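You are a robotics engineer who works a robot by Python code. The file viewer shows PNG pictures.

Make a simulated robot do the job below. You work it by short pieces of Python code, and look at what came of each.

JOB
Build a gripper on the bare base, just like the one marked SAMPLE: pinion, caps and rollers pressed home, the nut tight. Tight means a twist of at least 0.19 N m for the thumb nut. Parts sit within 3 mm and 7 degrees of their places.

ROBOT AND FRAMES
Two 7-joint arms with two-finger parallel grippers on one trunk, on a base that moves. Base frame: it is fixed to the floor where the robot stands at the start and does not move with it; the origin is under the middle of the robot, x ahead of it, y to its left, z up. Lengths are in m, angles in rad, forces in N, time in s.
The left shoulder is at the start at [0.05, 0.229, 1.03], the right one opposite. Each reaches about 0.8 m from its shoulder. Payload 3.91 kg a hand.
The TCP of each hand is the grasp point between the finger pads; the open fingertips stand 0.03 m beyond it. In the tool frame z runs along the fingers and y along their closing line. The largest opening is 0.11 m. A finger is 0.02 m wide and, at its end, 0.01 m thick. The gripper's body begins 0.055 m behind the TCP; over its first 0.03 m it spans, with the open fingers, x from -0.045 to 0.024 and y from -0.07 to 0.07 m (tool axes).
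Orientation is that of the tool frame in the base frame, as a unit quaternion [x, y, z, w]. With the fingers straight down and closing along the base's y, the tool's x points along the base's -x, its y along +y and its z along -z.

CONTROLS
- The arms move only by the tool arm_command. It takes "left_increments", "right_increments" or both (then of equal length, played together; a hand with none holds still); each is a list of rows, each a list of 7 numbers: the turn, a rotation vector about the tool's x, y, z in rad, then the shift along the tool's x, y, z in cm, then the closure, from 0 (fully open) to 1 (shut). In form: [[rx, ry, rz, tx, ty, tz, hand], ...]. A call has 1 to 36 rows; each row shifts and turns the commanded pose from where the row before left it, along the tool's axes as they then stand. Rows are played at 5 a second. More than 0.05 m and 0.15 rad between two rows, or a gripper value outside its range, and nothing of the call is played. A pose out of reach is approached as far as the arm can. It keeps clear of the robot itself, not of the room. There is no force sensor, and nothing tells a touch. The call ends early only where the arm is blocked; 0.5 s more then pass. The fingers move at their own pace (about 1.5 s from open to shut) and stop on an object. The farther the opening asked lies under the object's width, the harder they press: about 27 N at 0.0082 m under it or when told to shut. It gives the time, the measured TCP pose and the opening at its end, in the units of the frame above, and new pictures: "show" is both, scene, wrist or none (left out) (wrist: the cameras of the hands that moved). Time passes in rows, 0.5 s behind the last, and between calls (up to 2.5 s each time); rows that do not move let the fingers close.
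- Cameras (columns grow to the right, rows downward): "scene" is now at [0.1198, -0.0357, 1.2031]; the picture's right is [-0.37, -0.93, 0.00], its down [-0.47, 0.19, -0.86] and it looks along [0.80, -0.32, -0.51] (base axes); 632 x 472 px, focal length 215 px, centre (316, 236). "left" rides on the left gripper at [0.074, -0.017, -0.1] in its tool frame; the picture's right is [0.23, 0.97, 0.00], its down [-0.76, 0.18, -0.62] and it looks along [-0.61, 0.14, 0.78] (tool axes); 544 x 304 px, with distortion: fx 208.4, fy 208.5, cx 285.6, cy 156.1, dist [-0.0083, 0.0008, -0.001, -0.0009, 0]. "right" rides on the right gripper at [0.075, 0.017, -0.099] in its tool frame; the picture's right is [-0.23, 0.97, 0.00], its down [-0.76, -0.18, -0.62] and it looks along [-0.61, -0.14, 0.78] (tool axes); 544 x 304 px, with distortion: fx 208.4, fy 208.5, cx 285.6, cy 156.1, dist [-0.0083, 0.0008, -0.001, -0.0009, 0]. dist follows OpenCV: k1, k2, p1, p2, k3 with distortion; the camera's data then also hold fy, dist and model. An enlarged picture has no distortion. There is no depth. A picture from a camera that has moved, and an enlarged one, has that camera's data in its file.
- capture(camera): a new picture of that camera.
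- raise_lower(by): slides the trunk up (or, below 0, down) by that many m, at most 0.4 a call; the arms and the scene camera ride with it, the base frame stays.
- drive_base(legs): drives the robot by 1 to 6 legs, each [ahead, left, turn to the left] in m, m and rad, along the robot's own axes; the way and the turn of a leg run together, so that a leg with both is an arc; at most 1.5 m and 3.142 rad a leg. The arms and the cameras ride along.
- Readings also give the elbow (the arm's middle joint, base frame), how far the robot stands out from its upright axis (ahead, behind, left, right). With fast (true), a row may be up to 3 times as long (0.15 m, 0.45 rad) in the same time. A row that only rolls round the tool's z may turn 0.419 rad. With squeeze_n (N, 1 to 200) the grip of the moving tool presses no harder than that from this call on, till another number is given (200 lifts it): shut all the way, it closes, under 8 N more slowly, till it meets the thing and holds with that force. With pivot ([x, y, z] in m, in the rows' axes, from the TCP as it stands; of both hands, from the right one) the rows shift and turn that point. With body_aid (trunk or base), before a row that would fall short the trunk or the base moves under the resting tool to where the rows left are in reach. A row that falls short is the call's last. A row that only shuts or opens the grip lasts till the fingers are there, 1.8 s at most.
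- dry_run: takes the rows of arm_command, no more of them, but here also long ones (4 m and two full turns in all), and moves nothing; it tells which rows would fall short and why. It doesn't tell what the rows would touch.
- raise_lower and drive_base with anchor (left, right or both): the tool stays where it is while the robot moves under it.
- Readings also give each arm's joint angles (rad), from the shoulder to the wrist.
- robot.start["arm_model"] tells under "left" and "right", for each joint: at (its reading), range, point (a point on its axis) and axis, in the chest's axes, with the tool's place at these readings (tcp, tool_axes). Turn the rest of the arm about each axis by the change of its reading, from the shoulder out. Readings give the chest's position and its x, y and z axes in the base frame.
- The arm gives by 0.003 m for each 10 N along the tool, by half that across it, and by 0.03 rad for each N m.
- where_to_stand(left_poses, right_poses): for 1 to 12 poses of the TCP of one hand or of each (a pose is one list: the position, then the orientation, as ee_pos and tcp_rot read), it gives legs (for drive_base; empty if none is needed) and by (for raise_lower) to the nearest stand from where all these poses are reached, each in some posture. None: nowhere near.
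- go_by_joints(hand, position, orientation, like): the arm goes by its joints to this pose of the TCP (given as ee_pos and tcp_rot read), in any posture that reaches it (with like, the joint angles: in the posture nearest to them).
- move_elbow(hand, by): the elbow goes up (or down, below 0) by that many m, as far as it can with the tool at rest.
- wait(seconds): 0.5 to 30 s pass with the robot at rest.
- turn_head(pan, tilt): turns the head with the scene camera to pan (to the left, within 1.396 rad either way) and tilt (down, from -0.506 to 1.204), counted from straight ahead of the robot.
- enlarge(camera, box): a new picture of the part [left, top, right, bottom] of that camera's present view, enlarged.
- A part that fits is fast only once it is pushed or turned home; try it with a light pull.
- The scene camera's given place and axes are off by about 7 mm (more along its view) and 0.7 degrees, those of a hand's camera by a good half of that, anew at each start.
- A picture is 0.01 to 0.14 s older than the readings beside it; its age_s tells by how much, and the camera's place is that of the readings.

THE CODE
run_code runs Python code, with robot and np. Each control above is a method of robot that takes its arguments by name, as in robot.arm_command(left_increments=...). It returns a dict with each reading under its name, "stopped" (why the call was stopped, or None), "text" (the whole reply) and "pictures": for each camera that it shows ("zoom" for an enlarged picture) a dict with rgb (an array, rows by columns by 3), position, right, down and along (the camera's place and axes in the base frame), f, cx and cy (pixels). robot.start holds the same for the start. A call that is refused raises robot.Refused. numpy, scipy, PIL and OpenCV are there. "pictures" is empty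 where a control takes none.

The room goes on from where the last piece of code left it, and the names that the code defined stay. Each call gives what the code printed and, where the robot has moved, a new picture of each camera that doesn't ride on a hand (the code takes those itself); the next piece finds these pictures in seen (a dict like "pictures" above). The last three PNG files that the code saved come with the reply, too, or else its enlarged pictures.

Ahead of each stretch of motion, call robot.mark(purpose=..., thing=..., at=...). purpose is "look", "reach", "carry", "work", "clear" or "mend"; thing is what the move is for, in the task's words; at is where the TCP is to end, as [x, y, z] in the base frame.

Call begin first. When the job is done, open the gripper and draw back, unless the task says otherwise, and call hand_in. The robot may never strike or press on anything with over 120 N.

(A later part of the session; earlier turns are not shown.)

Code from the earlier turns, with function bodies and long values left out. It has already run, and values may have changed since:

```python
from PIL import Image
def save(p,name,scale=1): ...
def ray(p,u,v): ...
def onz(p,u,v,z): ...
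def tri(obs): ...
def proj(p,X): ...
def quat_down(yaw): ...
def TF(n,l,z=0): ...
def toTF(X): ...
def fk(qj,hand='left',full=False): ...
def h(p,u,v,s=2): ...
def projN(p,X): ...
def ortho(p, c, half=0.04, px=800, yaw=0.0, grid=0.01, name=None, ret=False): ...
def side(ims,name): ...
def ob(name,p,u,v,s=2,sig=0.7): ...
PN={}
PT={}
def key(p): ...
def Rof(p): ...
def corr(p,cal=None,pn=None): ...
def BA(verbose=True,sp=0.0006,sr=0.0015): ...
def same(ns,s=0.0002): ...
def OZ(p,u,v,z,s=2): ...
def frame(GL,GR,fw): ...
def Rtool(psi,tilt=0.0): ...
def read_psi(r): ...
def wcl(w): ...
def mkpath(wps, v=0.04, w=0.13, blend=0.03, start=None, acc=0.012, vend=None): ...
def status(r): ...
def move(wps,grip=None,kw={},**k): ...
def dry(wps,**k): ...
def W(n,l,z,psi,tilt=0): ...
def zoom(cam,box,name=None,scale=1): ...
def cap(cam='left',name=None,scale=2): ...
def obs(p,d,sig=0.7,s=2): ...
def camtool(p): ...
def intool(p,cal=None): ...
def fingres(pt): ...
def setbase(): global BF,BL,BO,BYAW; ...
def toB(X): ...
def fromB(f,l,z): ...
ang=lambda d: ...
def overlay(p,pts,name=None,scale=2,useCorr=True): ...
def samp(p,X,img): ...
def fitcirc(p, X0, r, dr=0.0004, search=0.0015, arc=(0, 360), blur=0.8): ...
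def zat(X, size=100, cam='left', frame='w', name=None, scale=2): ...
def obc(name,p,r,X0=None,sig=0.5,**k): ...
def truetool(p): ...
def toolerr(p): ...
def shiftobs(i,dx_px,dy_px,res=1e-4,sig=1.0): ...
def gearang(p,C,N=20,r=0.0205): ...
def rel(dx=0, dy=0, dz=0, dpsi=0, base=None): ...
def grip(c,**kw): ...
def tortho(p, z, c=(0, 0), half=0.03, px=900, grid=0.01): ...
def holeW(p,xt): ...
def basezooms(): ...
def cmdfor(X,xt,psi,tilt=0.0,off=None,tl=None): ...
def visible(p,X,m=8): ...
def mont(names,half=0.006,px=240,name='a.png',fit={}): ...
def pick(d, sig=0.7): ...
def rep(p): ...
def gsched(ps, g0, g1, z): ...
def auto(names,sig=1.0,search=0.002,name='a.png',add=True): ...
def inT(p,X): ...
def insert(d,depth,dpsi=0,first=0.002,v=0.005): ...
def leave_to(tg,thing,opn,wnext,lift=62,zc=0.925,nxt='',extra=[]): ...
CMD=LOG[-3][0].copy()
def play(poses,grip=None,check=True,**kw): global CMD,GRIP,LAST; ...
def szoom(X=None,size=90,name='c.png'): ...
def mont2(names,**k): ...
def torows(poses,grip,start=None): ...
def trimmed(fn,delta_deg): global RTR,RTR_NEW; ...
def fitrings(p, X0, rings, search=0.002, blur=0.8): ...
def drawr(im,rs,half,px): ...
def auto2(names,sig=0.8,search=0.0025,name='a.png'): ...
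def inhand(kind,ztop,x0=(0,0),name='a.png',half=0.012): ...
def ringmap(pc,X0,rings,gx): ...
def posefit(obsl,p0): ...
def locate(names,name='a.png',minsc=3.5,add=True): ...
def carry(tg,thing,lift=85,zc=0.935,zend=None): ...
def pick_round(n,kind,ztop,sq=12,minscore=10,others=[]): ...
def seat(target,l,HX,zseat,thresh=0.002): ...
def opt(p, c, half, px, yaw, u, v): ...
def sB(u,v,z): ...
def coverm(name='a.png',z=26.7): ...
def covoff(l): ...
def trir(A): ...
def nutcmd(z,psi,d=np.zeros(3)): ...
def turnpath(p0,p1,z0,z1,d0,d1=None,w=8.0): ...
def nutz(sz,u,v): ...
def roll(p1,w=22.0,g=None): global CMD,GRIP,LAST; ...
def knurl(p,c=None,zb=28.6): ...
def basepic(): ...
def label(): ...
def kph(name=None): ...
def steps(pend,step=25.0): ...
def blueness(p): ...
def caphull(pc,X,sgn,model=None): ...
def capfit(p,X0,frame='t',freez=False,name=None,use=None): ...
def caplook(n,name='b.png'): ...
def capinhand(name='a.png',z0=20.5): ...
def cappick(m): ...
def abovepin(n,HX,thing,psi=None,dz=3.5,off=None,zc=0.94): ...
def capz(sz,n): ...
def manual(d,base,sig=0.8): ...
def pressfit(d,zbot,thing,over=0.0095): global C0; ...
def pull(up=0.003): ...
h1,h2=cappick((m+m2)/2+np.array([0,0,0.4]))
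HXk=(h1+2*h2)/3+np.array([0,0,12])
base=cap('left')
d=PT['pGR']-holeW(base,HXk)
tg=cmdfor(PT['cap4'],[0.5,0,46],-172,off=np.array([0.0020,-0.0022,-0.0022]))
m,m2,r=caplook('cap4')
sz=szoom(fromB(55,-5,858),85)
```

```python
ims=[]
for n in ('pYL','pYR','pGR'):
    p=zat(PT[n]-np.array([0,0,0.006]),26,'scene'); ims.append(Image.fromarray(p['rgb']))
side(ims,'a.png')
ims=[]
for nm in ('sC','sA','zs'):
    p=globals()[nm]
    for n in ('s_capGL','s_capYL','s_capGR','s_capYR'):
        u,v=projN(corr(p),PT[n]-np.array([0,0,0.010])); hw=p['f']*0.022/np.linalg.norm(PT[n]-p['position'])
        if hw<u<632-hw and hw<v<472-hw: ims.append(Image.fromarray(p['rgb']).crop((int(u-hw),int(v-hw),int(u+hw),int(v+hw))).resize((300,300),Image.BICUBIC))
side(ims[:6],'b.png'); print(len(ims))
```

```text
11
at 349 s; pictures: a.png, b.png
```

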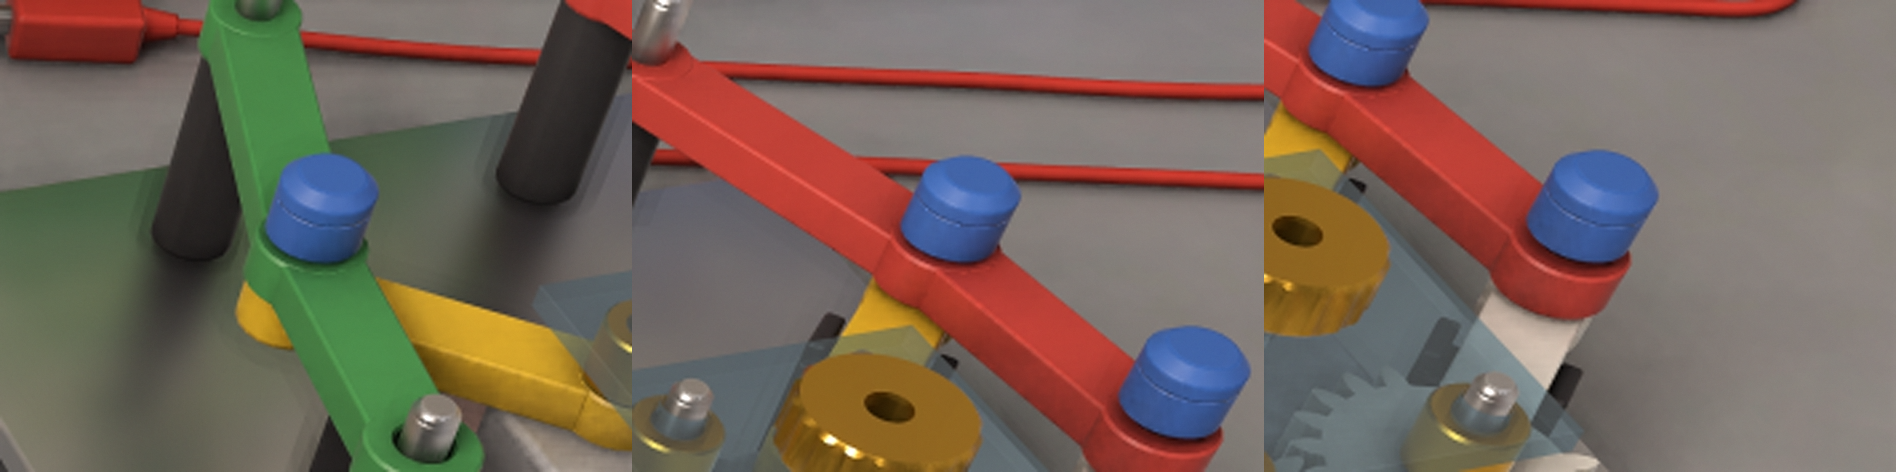

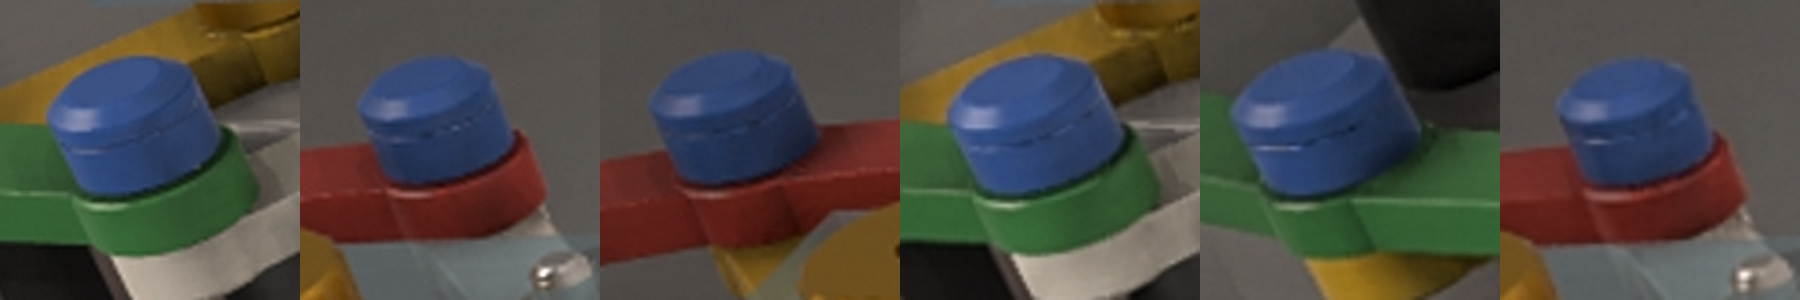

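```python
SC1={n:zat(PT[n]+np.array([0,0,0.001]),36,'scene') for n in ('pYL','pYR','pGR')}
h1,h2=cappick((m+m2)/2)
HXk=(h1+2*h2)/3+np.array([0,0,12]); print(HXk)
assert np.linalg.norm(HXk-np.array([0.3,0,33]))<2.5
OFFB2=np.array([0.0016,-0.0024,-0.0012])
abovepin('pGL',HXk,'cap',psi=-172,zc=0.945)
base=cap('left'); PN.pop(key(base),None)
mont2(['GL','GR','YL','YR','nuttop'],half=0.005,px=300,name='b.png')
sz=szoom(PT['pGL'],40)
```

```text
t 349.9 stopped None | pos [0.8059, -0.2809, 0.8414] err mm [-0.5 -2.6 -1.7] rot deg [-0.02 -0.23  0.41] w 0.0283 
  q [1.487, 1.559, -1.475, 2.15, -1.569, 1.583, -1.388] elbowTF [0.842 0.273 1.026] chest [0.3477, -0.0546, 1.0282]
t 350.7 stopped None | pos [0.806, -0.2809, 0.8413] err mm [-0.4 -2.6 -1.8] rot deg [-0.02 -0.23  0.41] w 0.0134 
  q [1.487, 1.559, -1.475, 2.15, -1.569, 1.583, -1.388] elbowTF [0.842 0.273 1.026] chest [0.3477, -0.0546, 1.0282]
in hand [ 0.43  0.1  20.5 ] 0.42 free z [ 0.38  0.12 20.57] 0.31
[ 0.3943  0.1137 32.5475]
t 353.9 stopped None | pos [0.6513, -0.4734, 0.8965] err mm [-1.2 -2.9 -2.1] rot deg [-0.02 -0.23  0.41] w 0.0134 
  q [1.592, 0.731, -1.424, 1.681, -1.541, 1.731, -1.026] elbowTF [0.86  0.021 1.038] chest [0.3468, -0.0548, 1.0306]
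at 354 s; pictures: scene, a.png, b.png, c.png
```

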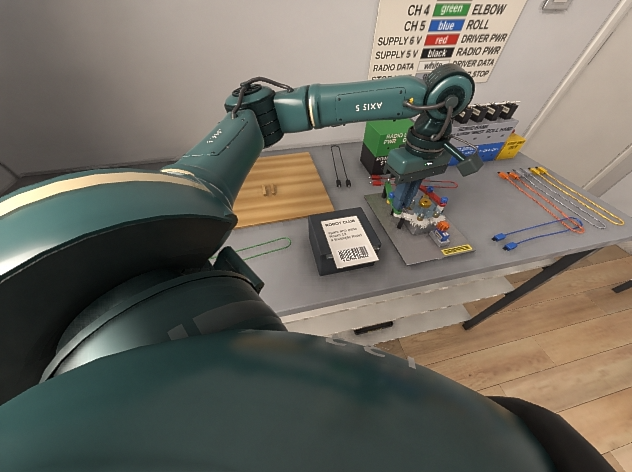

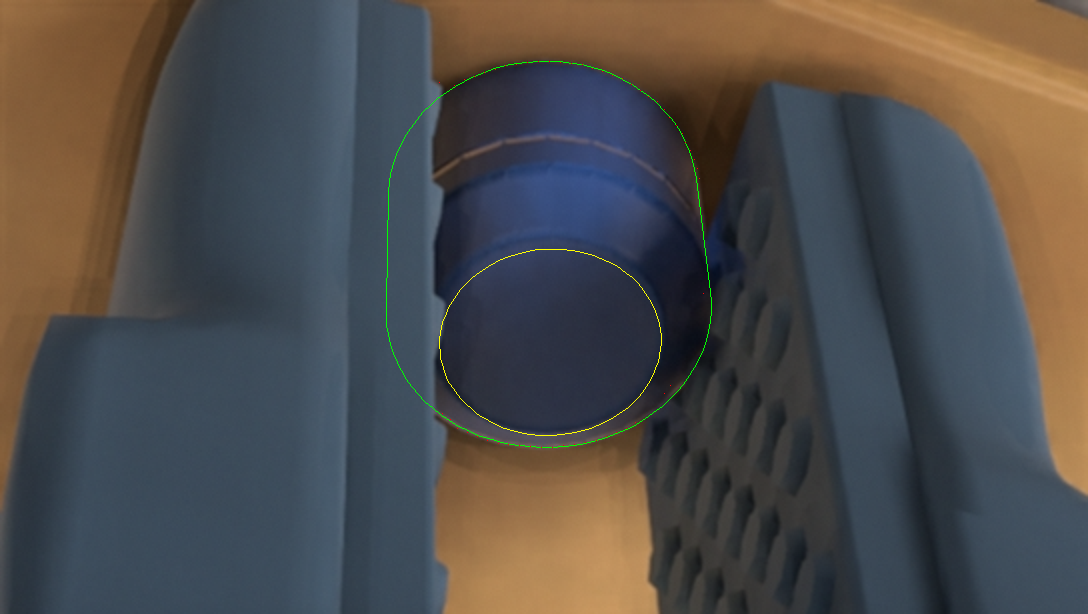

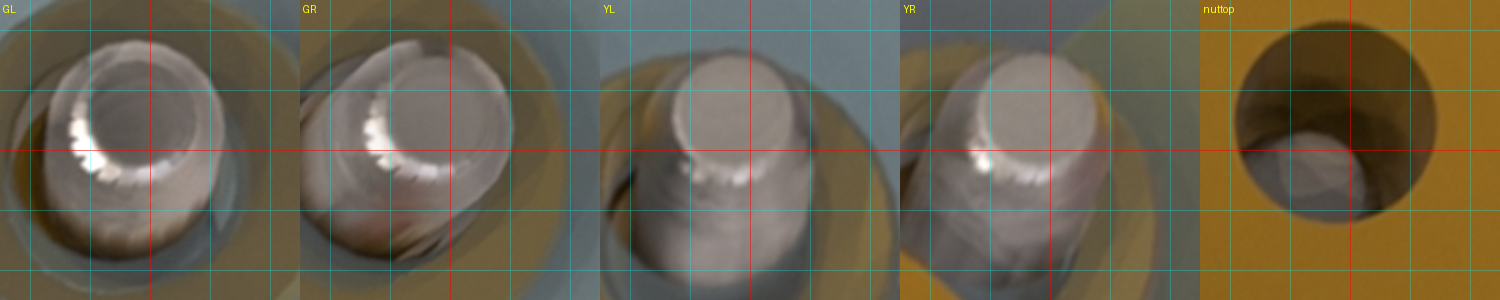

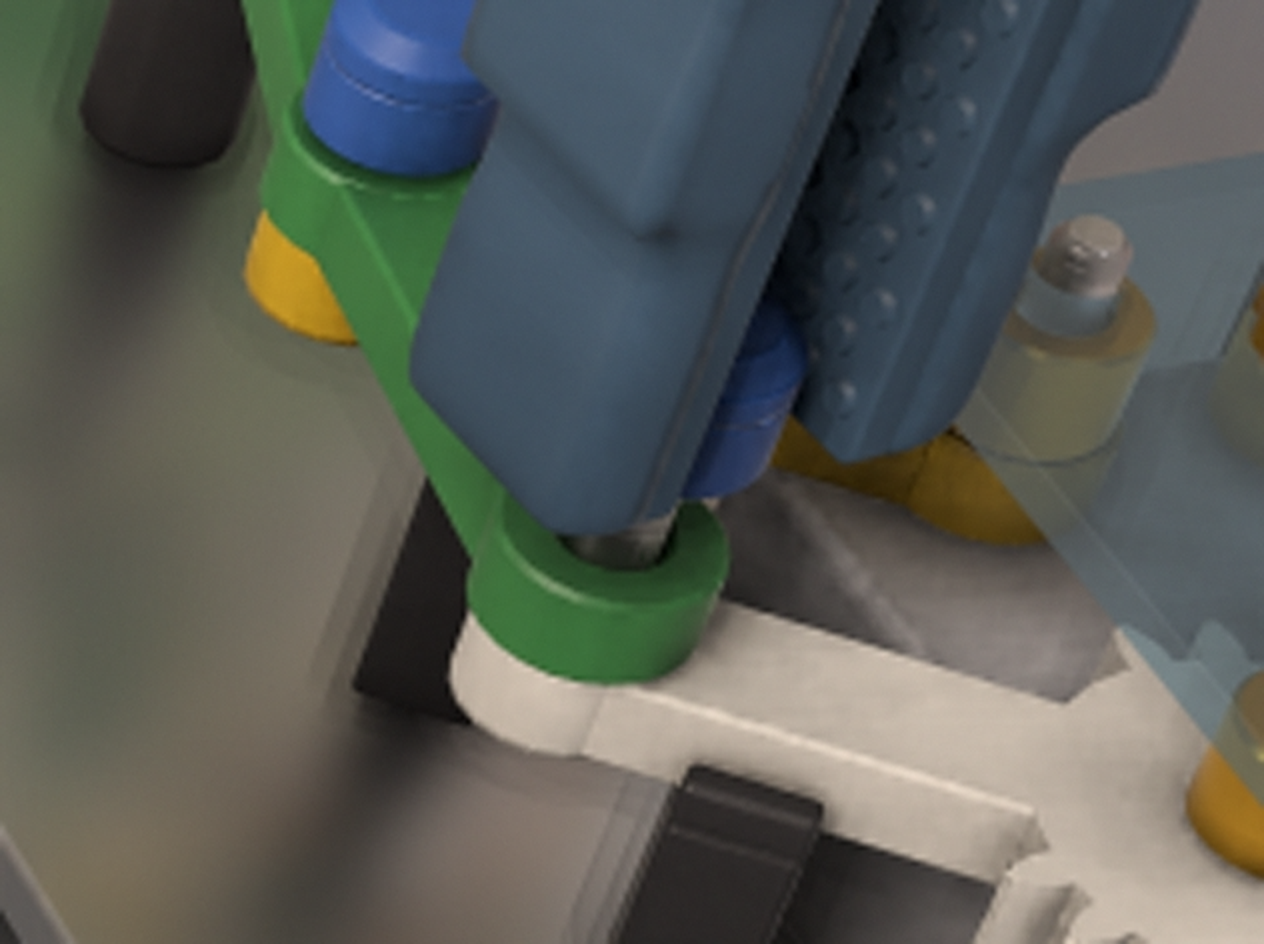

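```python
manual({'GL':(136,119),'GR':(436,117),'YL':(734,113),'YR':(1036,113),'nuttop':(1336,122)},base)
W1={n:zat(PT[n]+np.array([0,0,0.001]),70) for n in ('pYR','pGR') if visible(base,PT[n],14)}; print(list(W1))
d=PT['pGL']-holeW(base,HXk)-BF*0.0001-BL*0.0001; print(np.round([d@BF*1000,d@BL*1000,d[2]*1000],2))
pressfit(d,holeW(base,HXk)[2],'cap',0.010)
_=capinhand('a.png',20.5)
pull(0.0025)
_=capinhand('b.png',20.5)
sz=szoom(PT['pGL'],40)
```

```text
res [0.3 0.4 0.7 0.5 1.9]
toolerr [ 0.61 -2.81 -2.53] [ 0.13 -0.18  0.41] PN [-0.78 -0.16 -0.04  0.13  2.17 -1.01]
['pYR', 'pGR']
[ 0.69  0.55 -2.17]
t 354.9 stopped None | pos [0.6529, -0.4726, 0.889] err mm [-0.4 -2.4 -1.6] rot deg [ 0.1  -0.24  0.41] w 0.0134 
  q [1.578, 0.737, -1.429, 1.686, -1.552, 1.719, -1.028] elbowTF [0.86  0.027 1.037] chest [0.3468, -0.0548, 1.0306]
t 356.0 stopped None | pos [0.6532, -0.4727, 0.887] err mm [-0.1 -2.5  6.4] rot deg [-0.59 -0.18  0.41] w 0.0134 
  q [1.573, 0.74, -1.428, 1.693, -1.56, 1.709, -1.026] elbowTF [0.862 0.027 1.032] chest [0.3462, -0.0541, 1.0311]
in hand [ 0.53  0.04 20.5 ] 0.96 free z [ 0.58  0.04 20.41] 0.89
t 357.4 stopped None | pos [0.6537, -0.4718, 0.8922] err mm [ 0.4 -1.6 -0.9] rot deg [-0.23  0.02  0.3 ] w 0.0134 
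  q [1.58, 0.74, -1.422, 1.689, -1.548, 1.721, -1.03] elbowTF [0.861 0.026 1.035] chest [0.3455, -0.0537, 1.0309]
in hand [ 0.57 -0.05 20.5 ] 0.4 free z [ 0.64 -0.07 20.37] 0.41
at 357 s; pictures: scene, a.png, b.png, c.png
```

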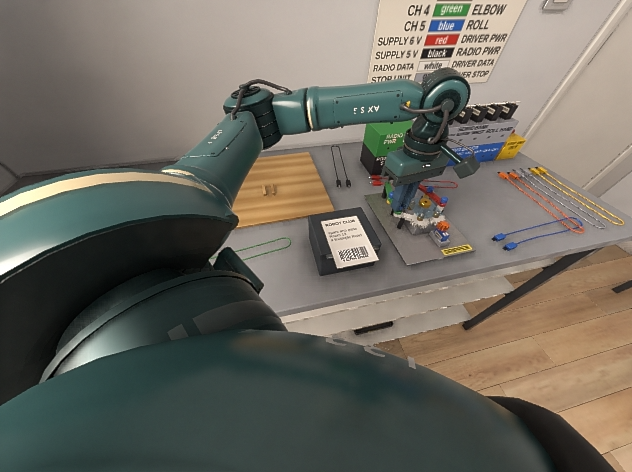

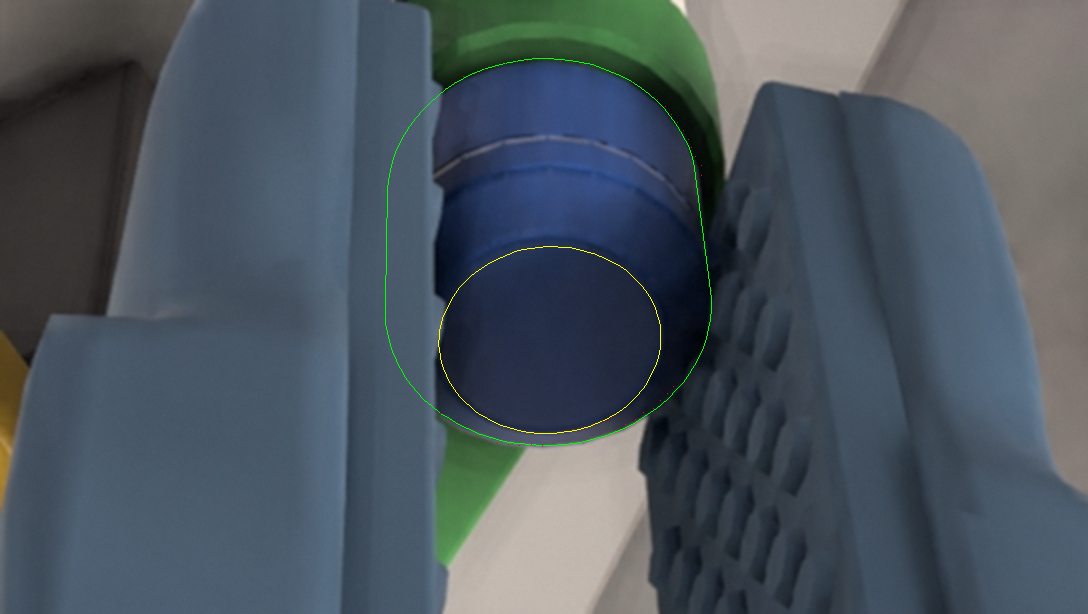

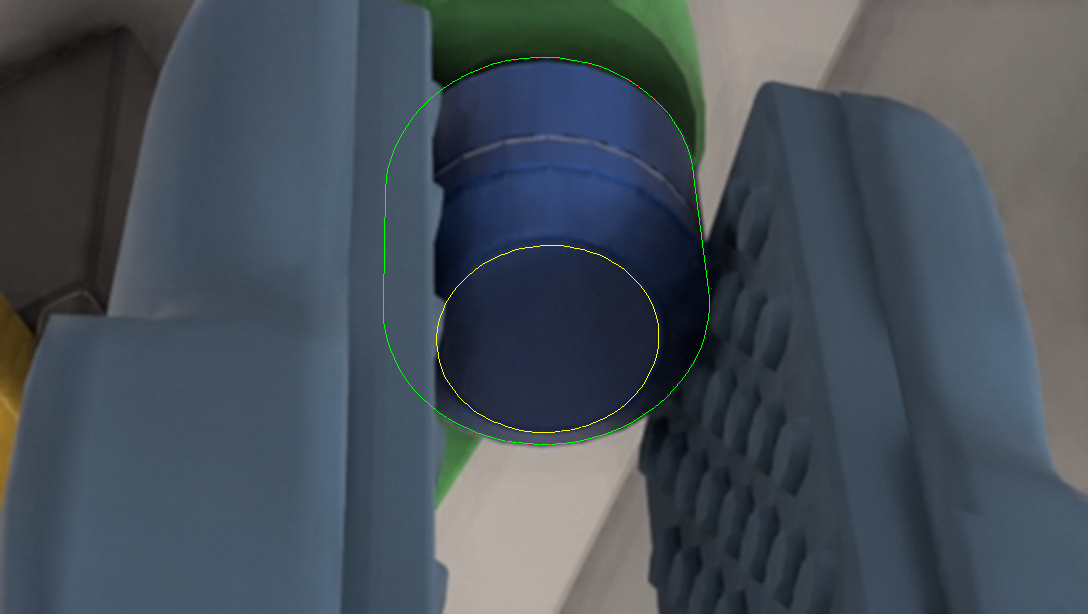

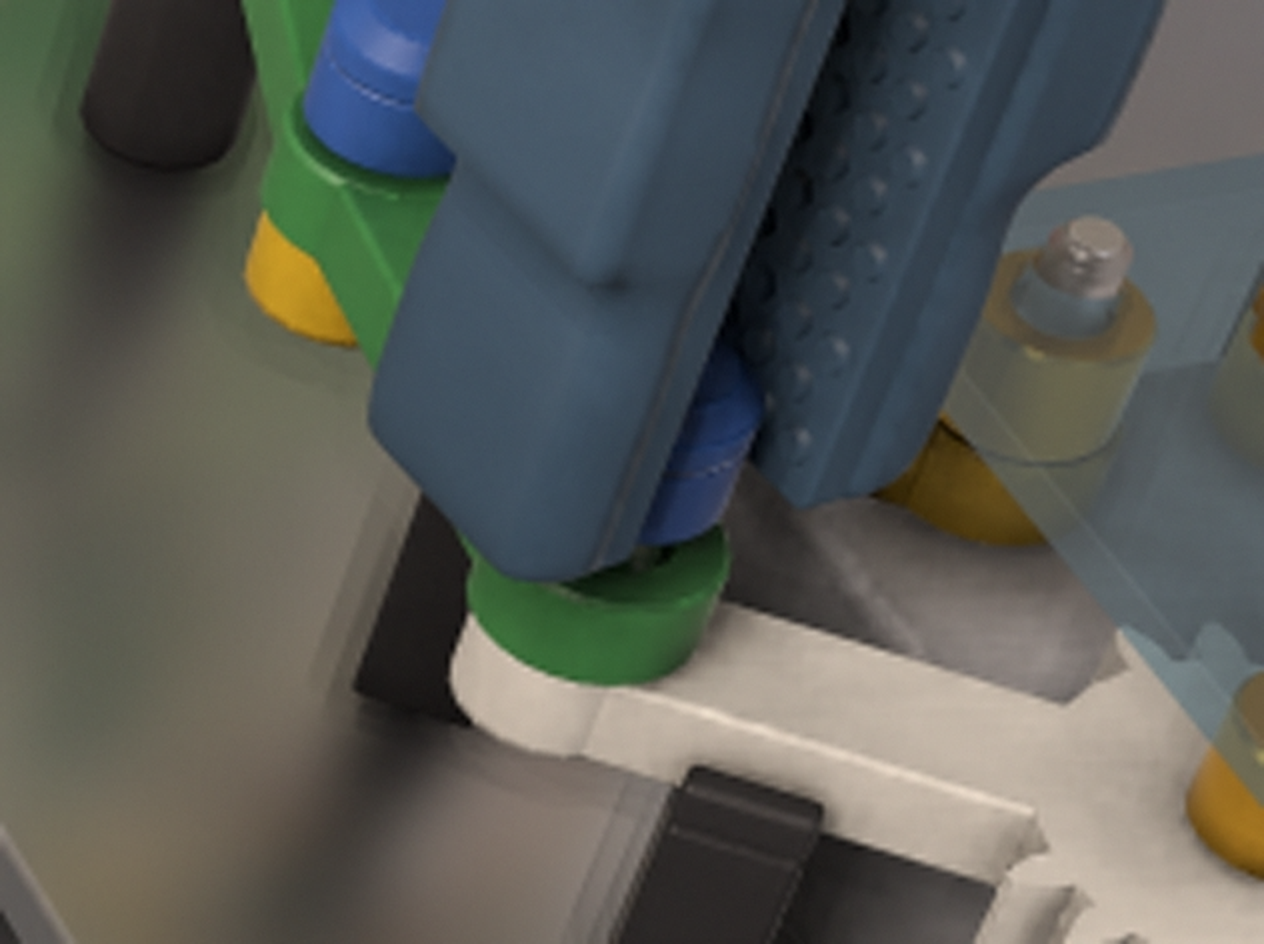

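```python
robot.mark(purpose='work',thing='cap',at=[float(CMD[0]),float(CMD[1]),0.8875])
move([rel(dz=4.0)],v=0.003,acc=0.002)
h1,h2=capinhand('a.png',20.5); HXk=(h1+2*h2)/3+np.array([0,0,12])
base=cap('left'); PN.pop(key(base),None)
mont2(['GL','GR','YL','YR','nuttop'],half=0.005,px=300,name='b.png')
sz=szoom(PT['pGL'],40)
```

```text
t 358.1 stopped None | pos [0.6544, -0.4735, 0.8962] err mm [ 1.1 -3.3 -0.9] rot deg [-0.11  0.01  0.41] w 0.0134 
  q [1.587, 0.738, -1.419, 1.684, -1.543, 1.73, -1.03] elbowTF [0.863 0.025 1.037] chest [0.3456, -0.0536, 1.0308]
in hand [ 0.51 -0.04 20.5 ] 0.61 free z [ 0.08  0.13 21.23] 0.56
at 358 s; pictures: scene, a.png, b.png, c.png
```

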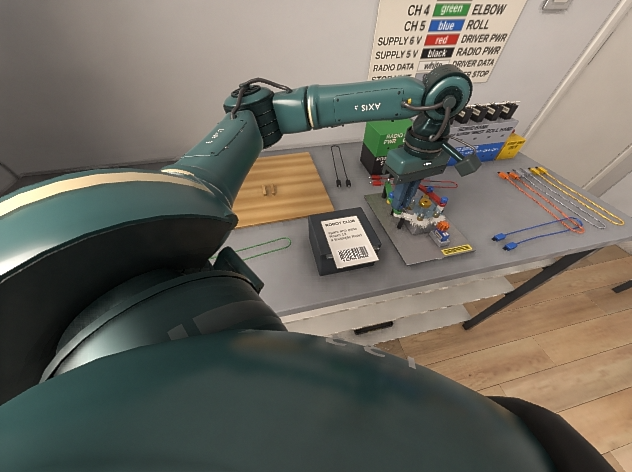

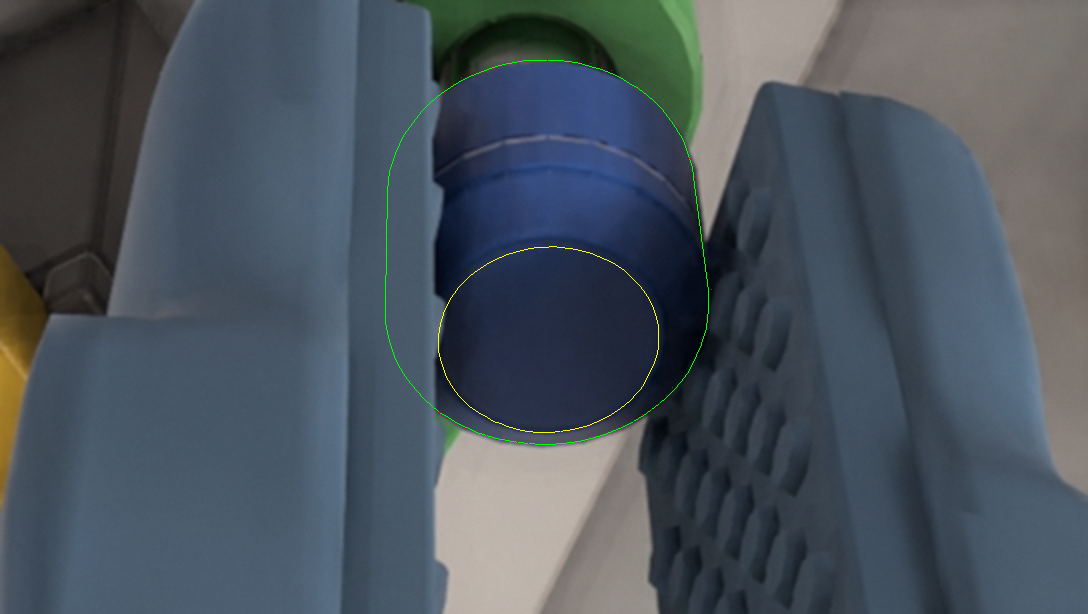

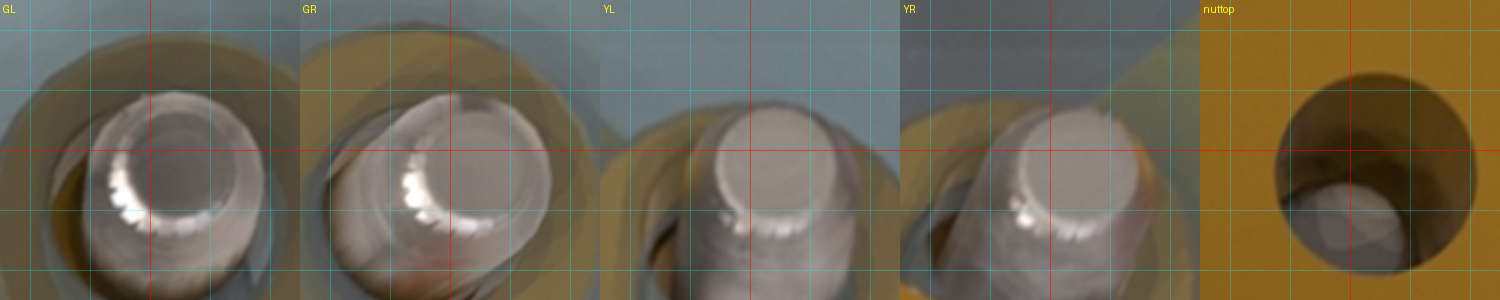

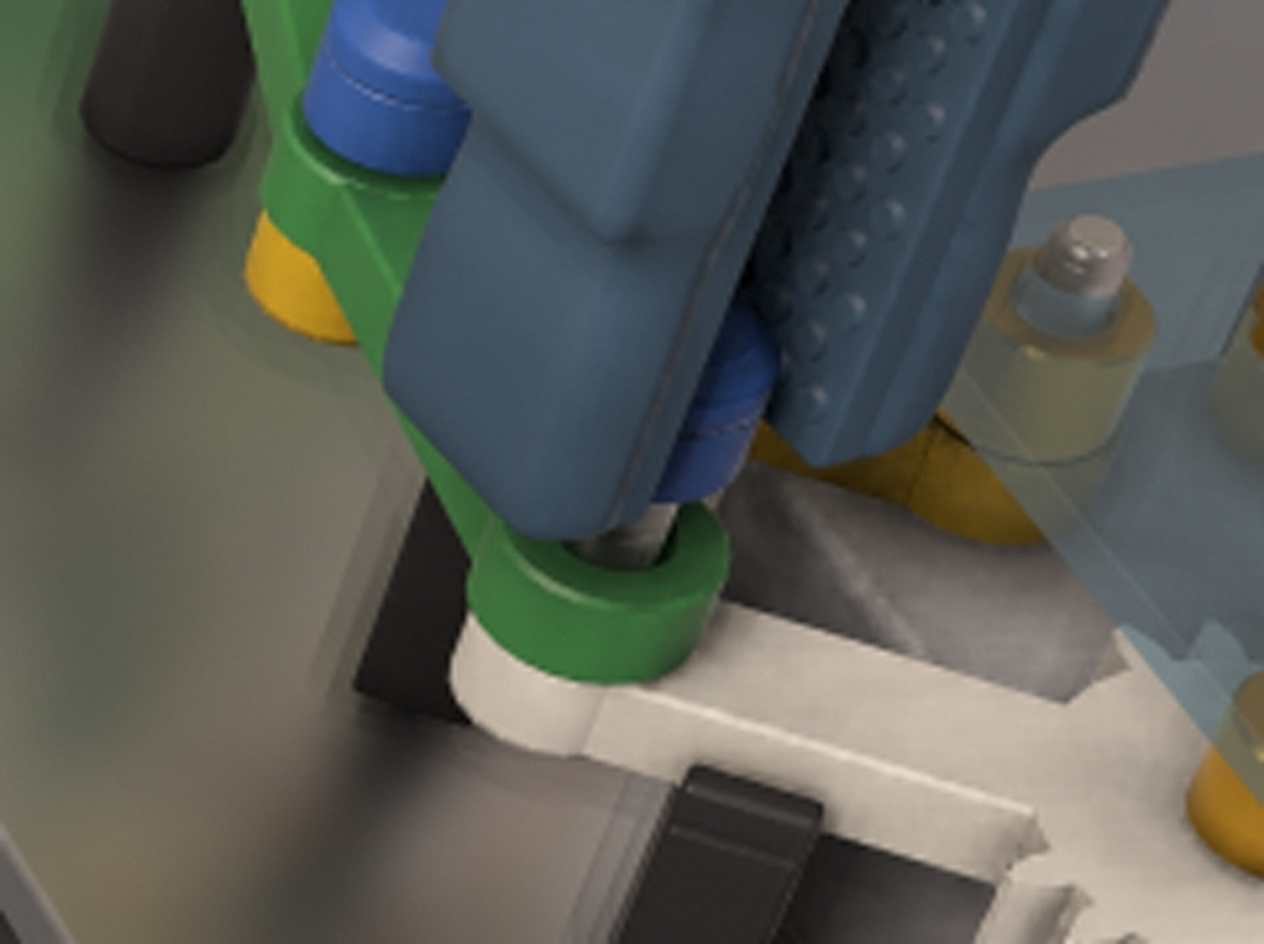

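```python
HXk=np.array([0.5,0.03,32.5])
manual({'GL':(176,171),'GR':(475,170),'YL':(775,165),'YR':(1077,166),'nuttop':(1376,173)},base)
d=PT['pGL']-holeW(base,HXk)-BF*0.0001-BL*0.0001; print(np.round([d@BF*1000,d@BL*1000,d[2]*1000],2))
pressfit(d,holeW(base,HXk)[2],'cap',0.013)
_=capinhand('a.png',20.5)
sz=szoom(PT['pGL'],40)
```

```text
res [0.6 0.5 1.  0.7 1.5]
toolerr [ 1.28 -2.26 -1.96] [ 0.12 -0.03  0.26] PN [ 1.05  0.54 -0.04  0.59  1.   -0.01]
[-0.32 -0.59 -1.23]
t 359.2 stopped None | pos [0.6529, -0.4724, 0.8886] err mm [ 0.  -1.7 -1.4] rot deg [-0.   0.   0.3] w 0.0134 
  q [1.574, 0.737, -1.424, 1.686, -1.552, 1.717, -1.03] elbowTF [0.861 0.027 1.034] chest [0.3457, -0.0537, 1.0308]
t 360.7 stopped None | pos [0.6535, -0.4717, 0.8849] err mm [ 0.6 -1.   7.9] rot deg [-0.58 -0.07  0.41] w 0.0134 
  q [1.564, 0.74, -1.426, 1.691, -1.564, 1.707, -1.028] elbowTF [0.86  0.026 1.033] chest [0.3466, -0.0527, 1.03]
in hand [-0.98  0.69 20.5 ] 1.63 free z [ 0.66  0.05 17.34] 0.99
at 361 s; pictures: scene, a.png, c.png
```

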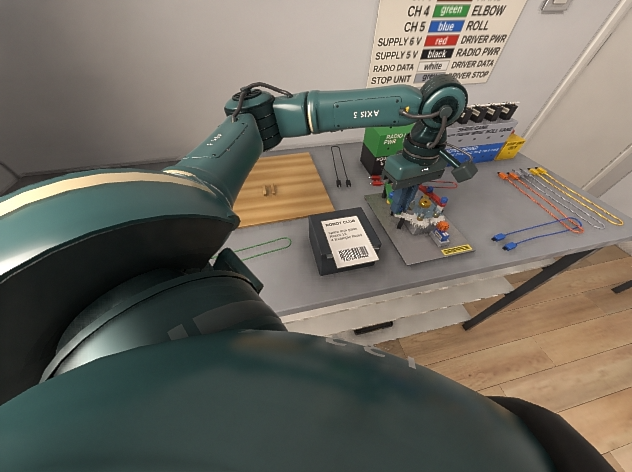

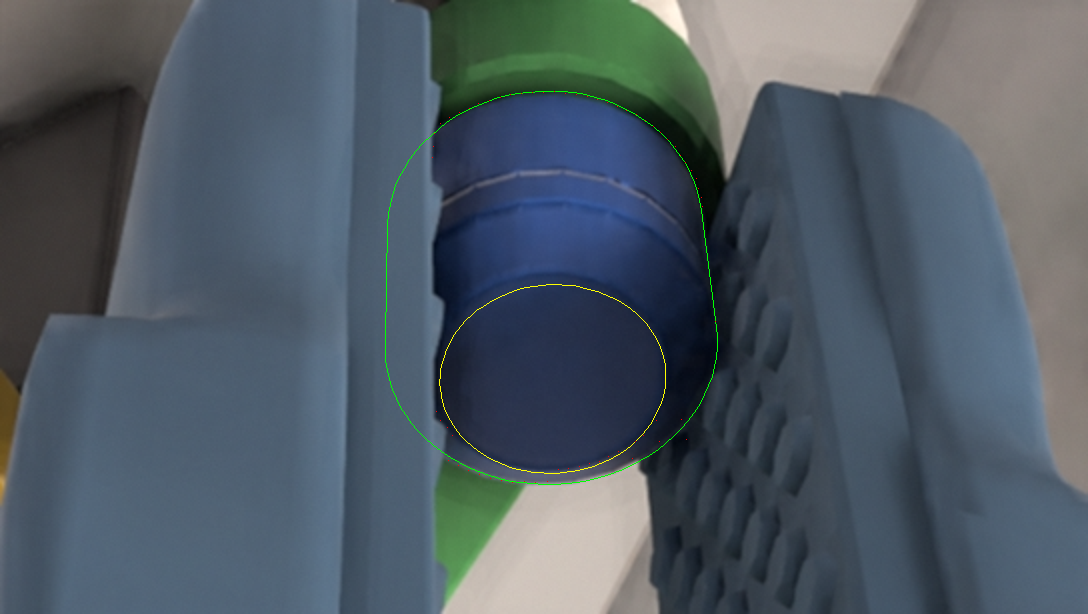

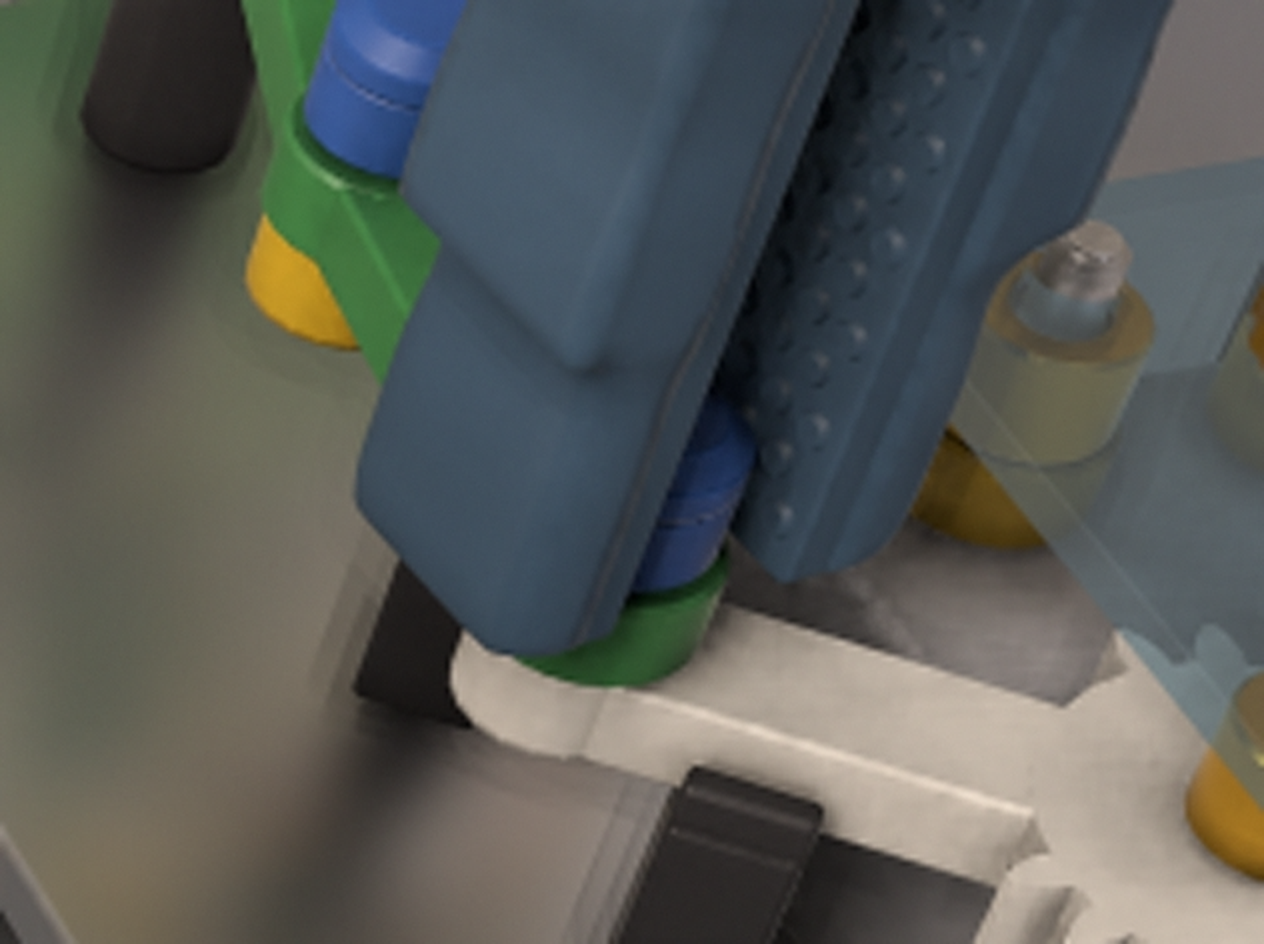

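```python
pull(-0.0015)
_=capinhand('b.png',17.5)
sz=szoom(PT['pGL'],40)
def ray_cap(p,n):
    X0=PT[n].copy(); X0[2]=0.867; X,r,im=capfit(p,X0,'w'); o=corr(p)['position']; return (o,(X-o)/np.linalg.norm(X-o)),X,im
ims=[]
for n in W1:
    (a,Xa,im),(b,Xb,_)=ray_cap(W1[n],n),ray_cap(SC1[n],n); Xt,res=trir([a,b]); print(n,np.round(toB(Xt),2),np.round(res,2),np.round(toB(Xa),2),np.round(toB(Xb),2)); ims.append(im.crop((244,0,844,614)))
side(ims,'a.png')
```

```text
t 361.8 stopped None | pos [0.6536, -0.4719, 0.885] err mm [ 0.7 -1.2 -3.5] rot deg [-0.   0.   0.3] w 0.0133 
  q [1.567, 0.738, -1.426, 1.689, -1.559, 1.712, -1.028] elbowTF [0.86  0.023 1.032] chest [0.3474, -0.0552, 1.0309]
in hand [ 0.55  0.06 17.5 ] 0.84 free z [ 0.77 -0.   17.09] 0.83
pYR [ 76.91 -51.04 868.22] [0.02 0.02] [ 78.06 -51.8  867.  ] [ 78.27 -52.5  867.  ]
pGR [ 31.45 -58.02 868.68] [0.22 0.22] [ 32.57 -59.02 867.  ] [ 32.94 -60.21 867.  ]
at 362 s; pictures: scene, b.png, c.png, a.png
```

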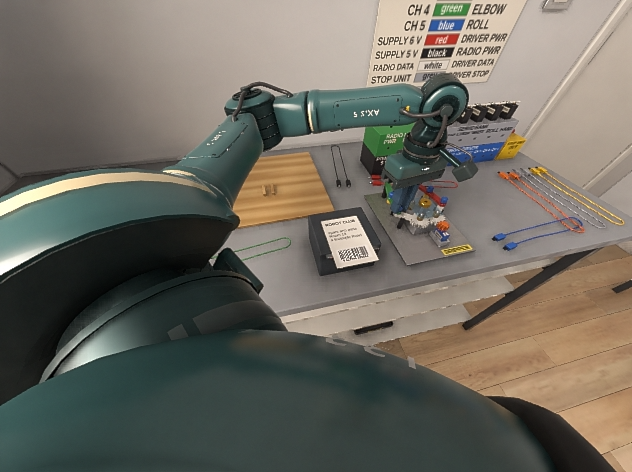

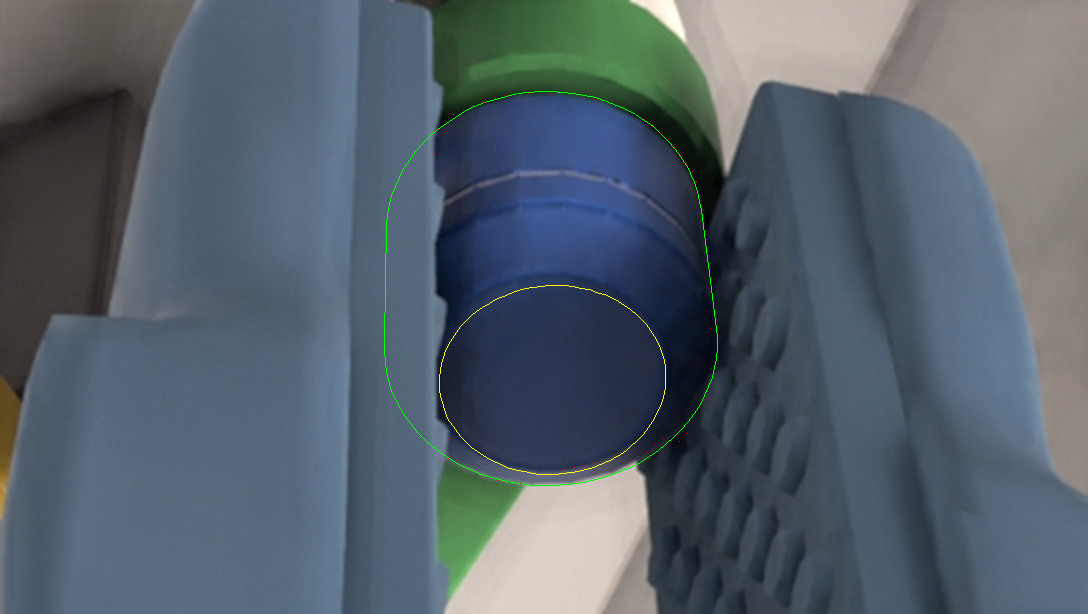

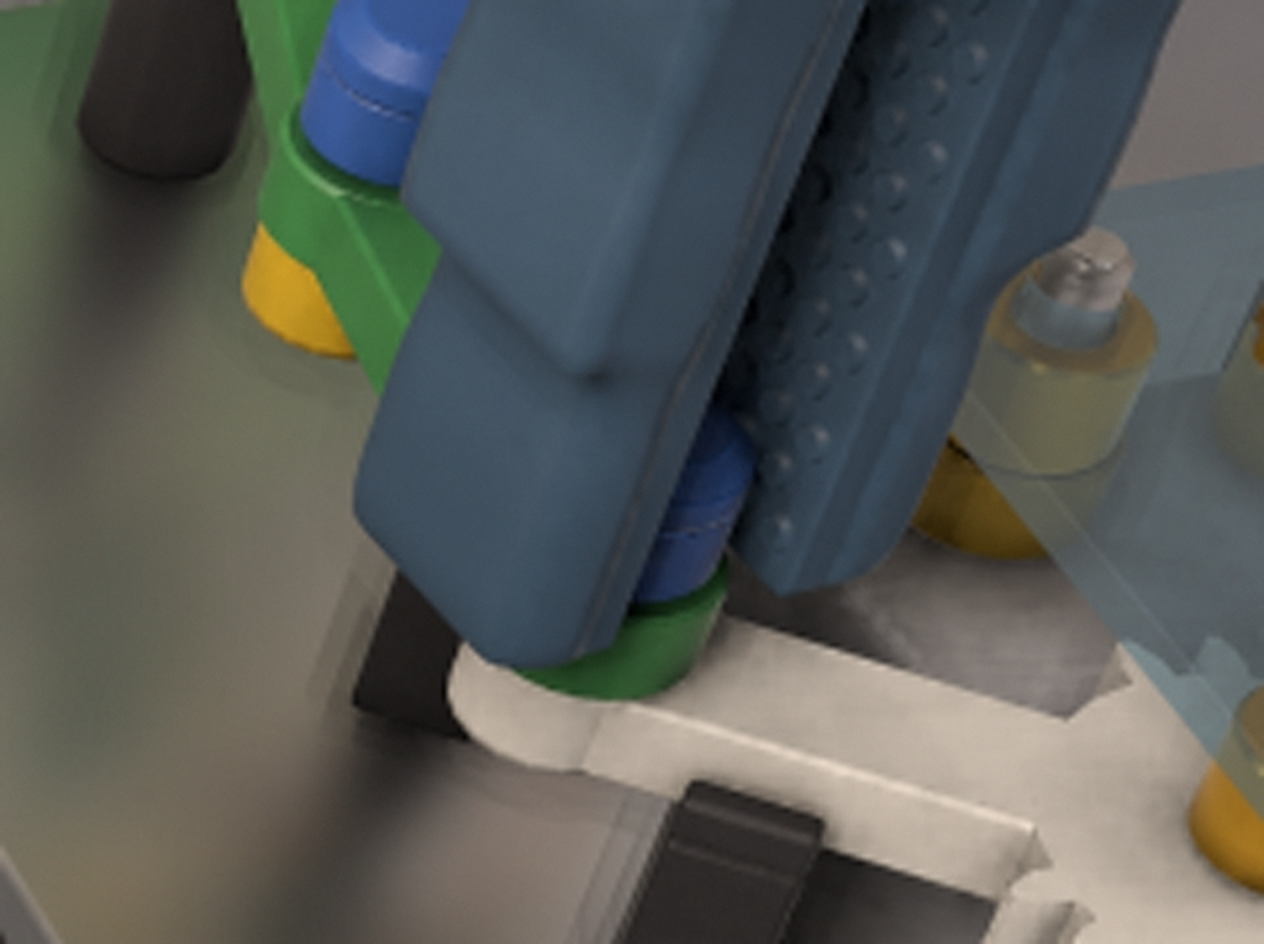

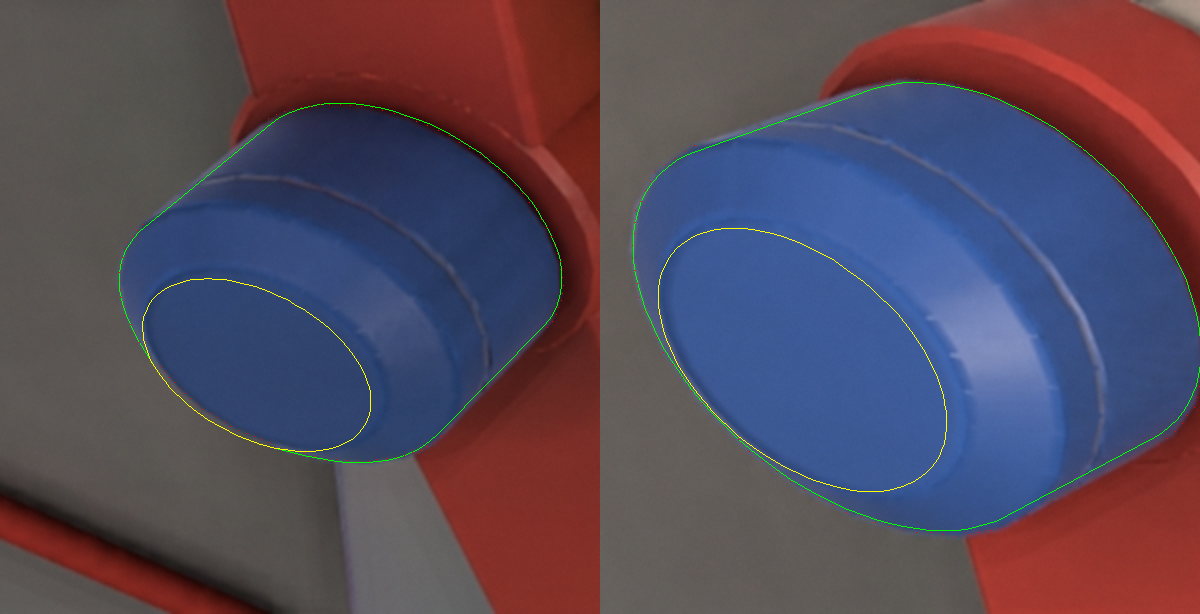

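```python
s2=szoom(PT['pGR'],40,'a.png')
```

```text
at 362 s; pictures: a.png
```

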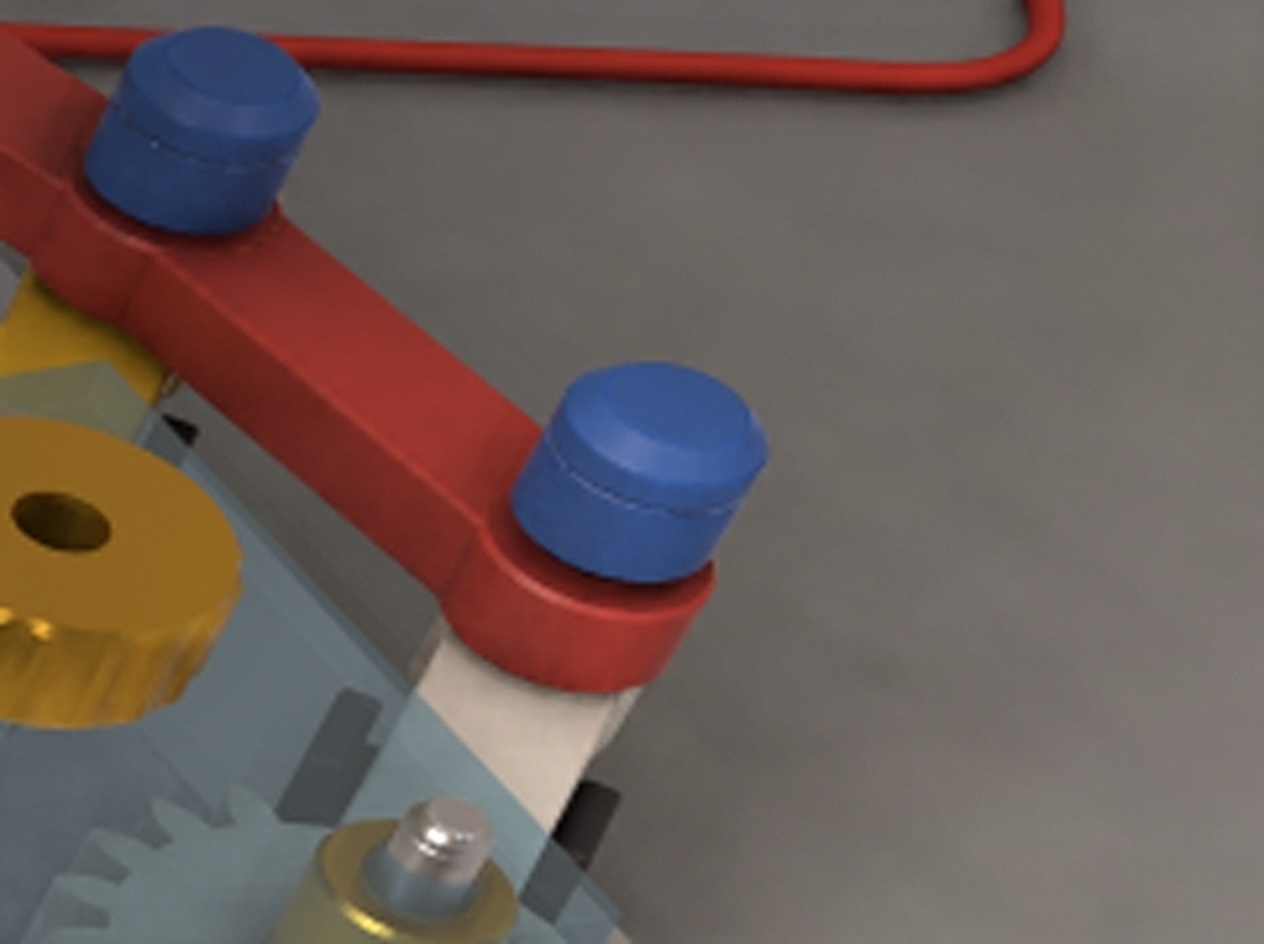

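```python
move([rel(dz=-2.4)],v=0.003,acc=0.002)
robot.mark(purpose='clear',thing='cap',at=[float(CMD[0]),float(CMD[1]),0.915])
grip(wcl(0.024))
Xt=PT['pGR'].copy(); Xt[2]=0.8682; PT['cGR']=Xt
tg=cmdfor(Xt,[0.5,0,38],-172,off=OFFB2); up=CMD.copy(); up[2]=0.918; pre=tg.copy(); pre[2]=0.918
robot.mark(purpose='mend',thing='cap',at=[float(tg[0]),float(tg[1]),0.888])
move([up,pre,tg],blend=0.012,acc=0.008,v=0.03)
m,m2,r=caplook('cGR')
sL=szoom(PT['pYL'],40,'a.png'); sG=szoom(PT['pGL'],40,'c.png'); capz(sL,'pYL'); capz(sG,'pGL')
```

```text
t 362.4 stopped None | pos [0.6536, -0.472, 0.885] err mm [ 0.7 -1.3 -1.1] rot deg [0.01 0.11 0.3 ] w 0.0133 
  q [1.566, 0.738, -1.424, 1.686, -1.557, 1.712, -1.031] elbowTF [0.86  0.023 1.032] chest [0.3472, -0.0549, 1.0312]
t 363.0 stopped None | pos [0.6549, -0.4737, 0.8847] err mm [ 2.  -3.  -1.4] rot deg [-0.1   0.12  0.3 ] w 0.0243 
  q [1.566, 0.738, -1.424, 1.682, -1.557, 1.712, -1.035] elbowTF [0.86  0.023 1.032] chest [0.3473, -0.055, 1.0312]
t 365.0 stopped None | pos [0.6215, -0.586, 0.9065] err mm [ 2.3 -3.6 -0.9] rot deg [0.01 0.11 0.3 ] w 0.0243 
  q [1.649, 0.346, -1.468, 1.066, -1.567, 1.719, -1.257] elbowTF [ 0.799 -0.075  1.051] chest [0.3464, -0.0539, 1.0261]
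prior [ 1.85 -0.58 38.02] fit [ 1.19  0.41 38.02] 0.69 free z [ 1.89  0.18 36.69] 0.4
pYL cap top [ 78.22  52.19 867.61] pin [ 78.41  52.43 861.45] 0.78
pGL cap top [ 32.04  57.72 867.25] pin [ 32.4   58.14 861.39] 0.79
at 365 s; pictures: scene, b.png, a.png, c.png
```

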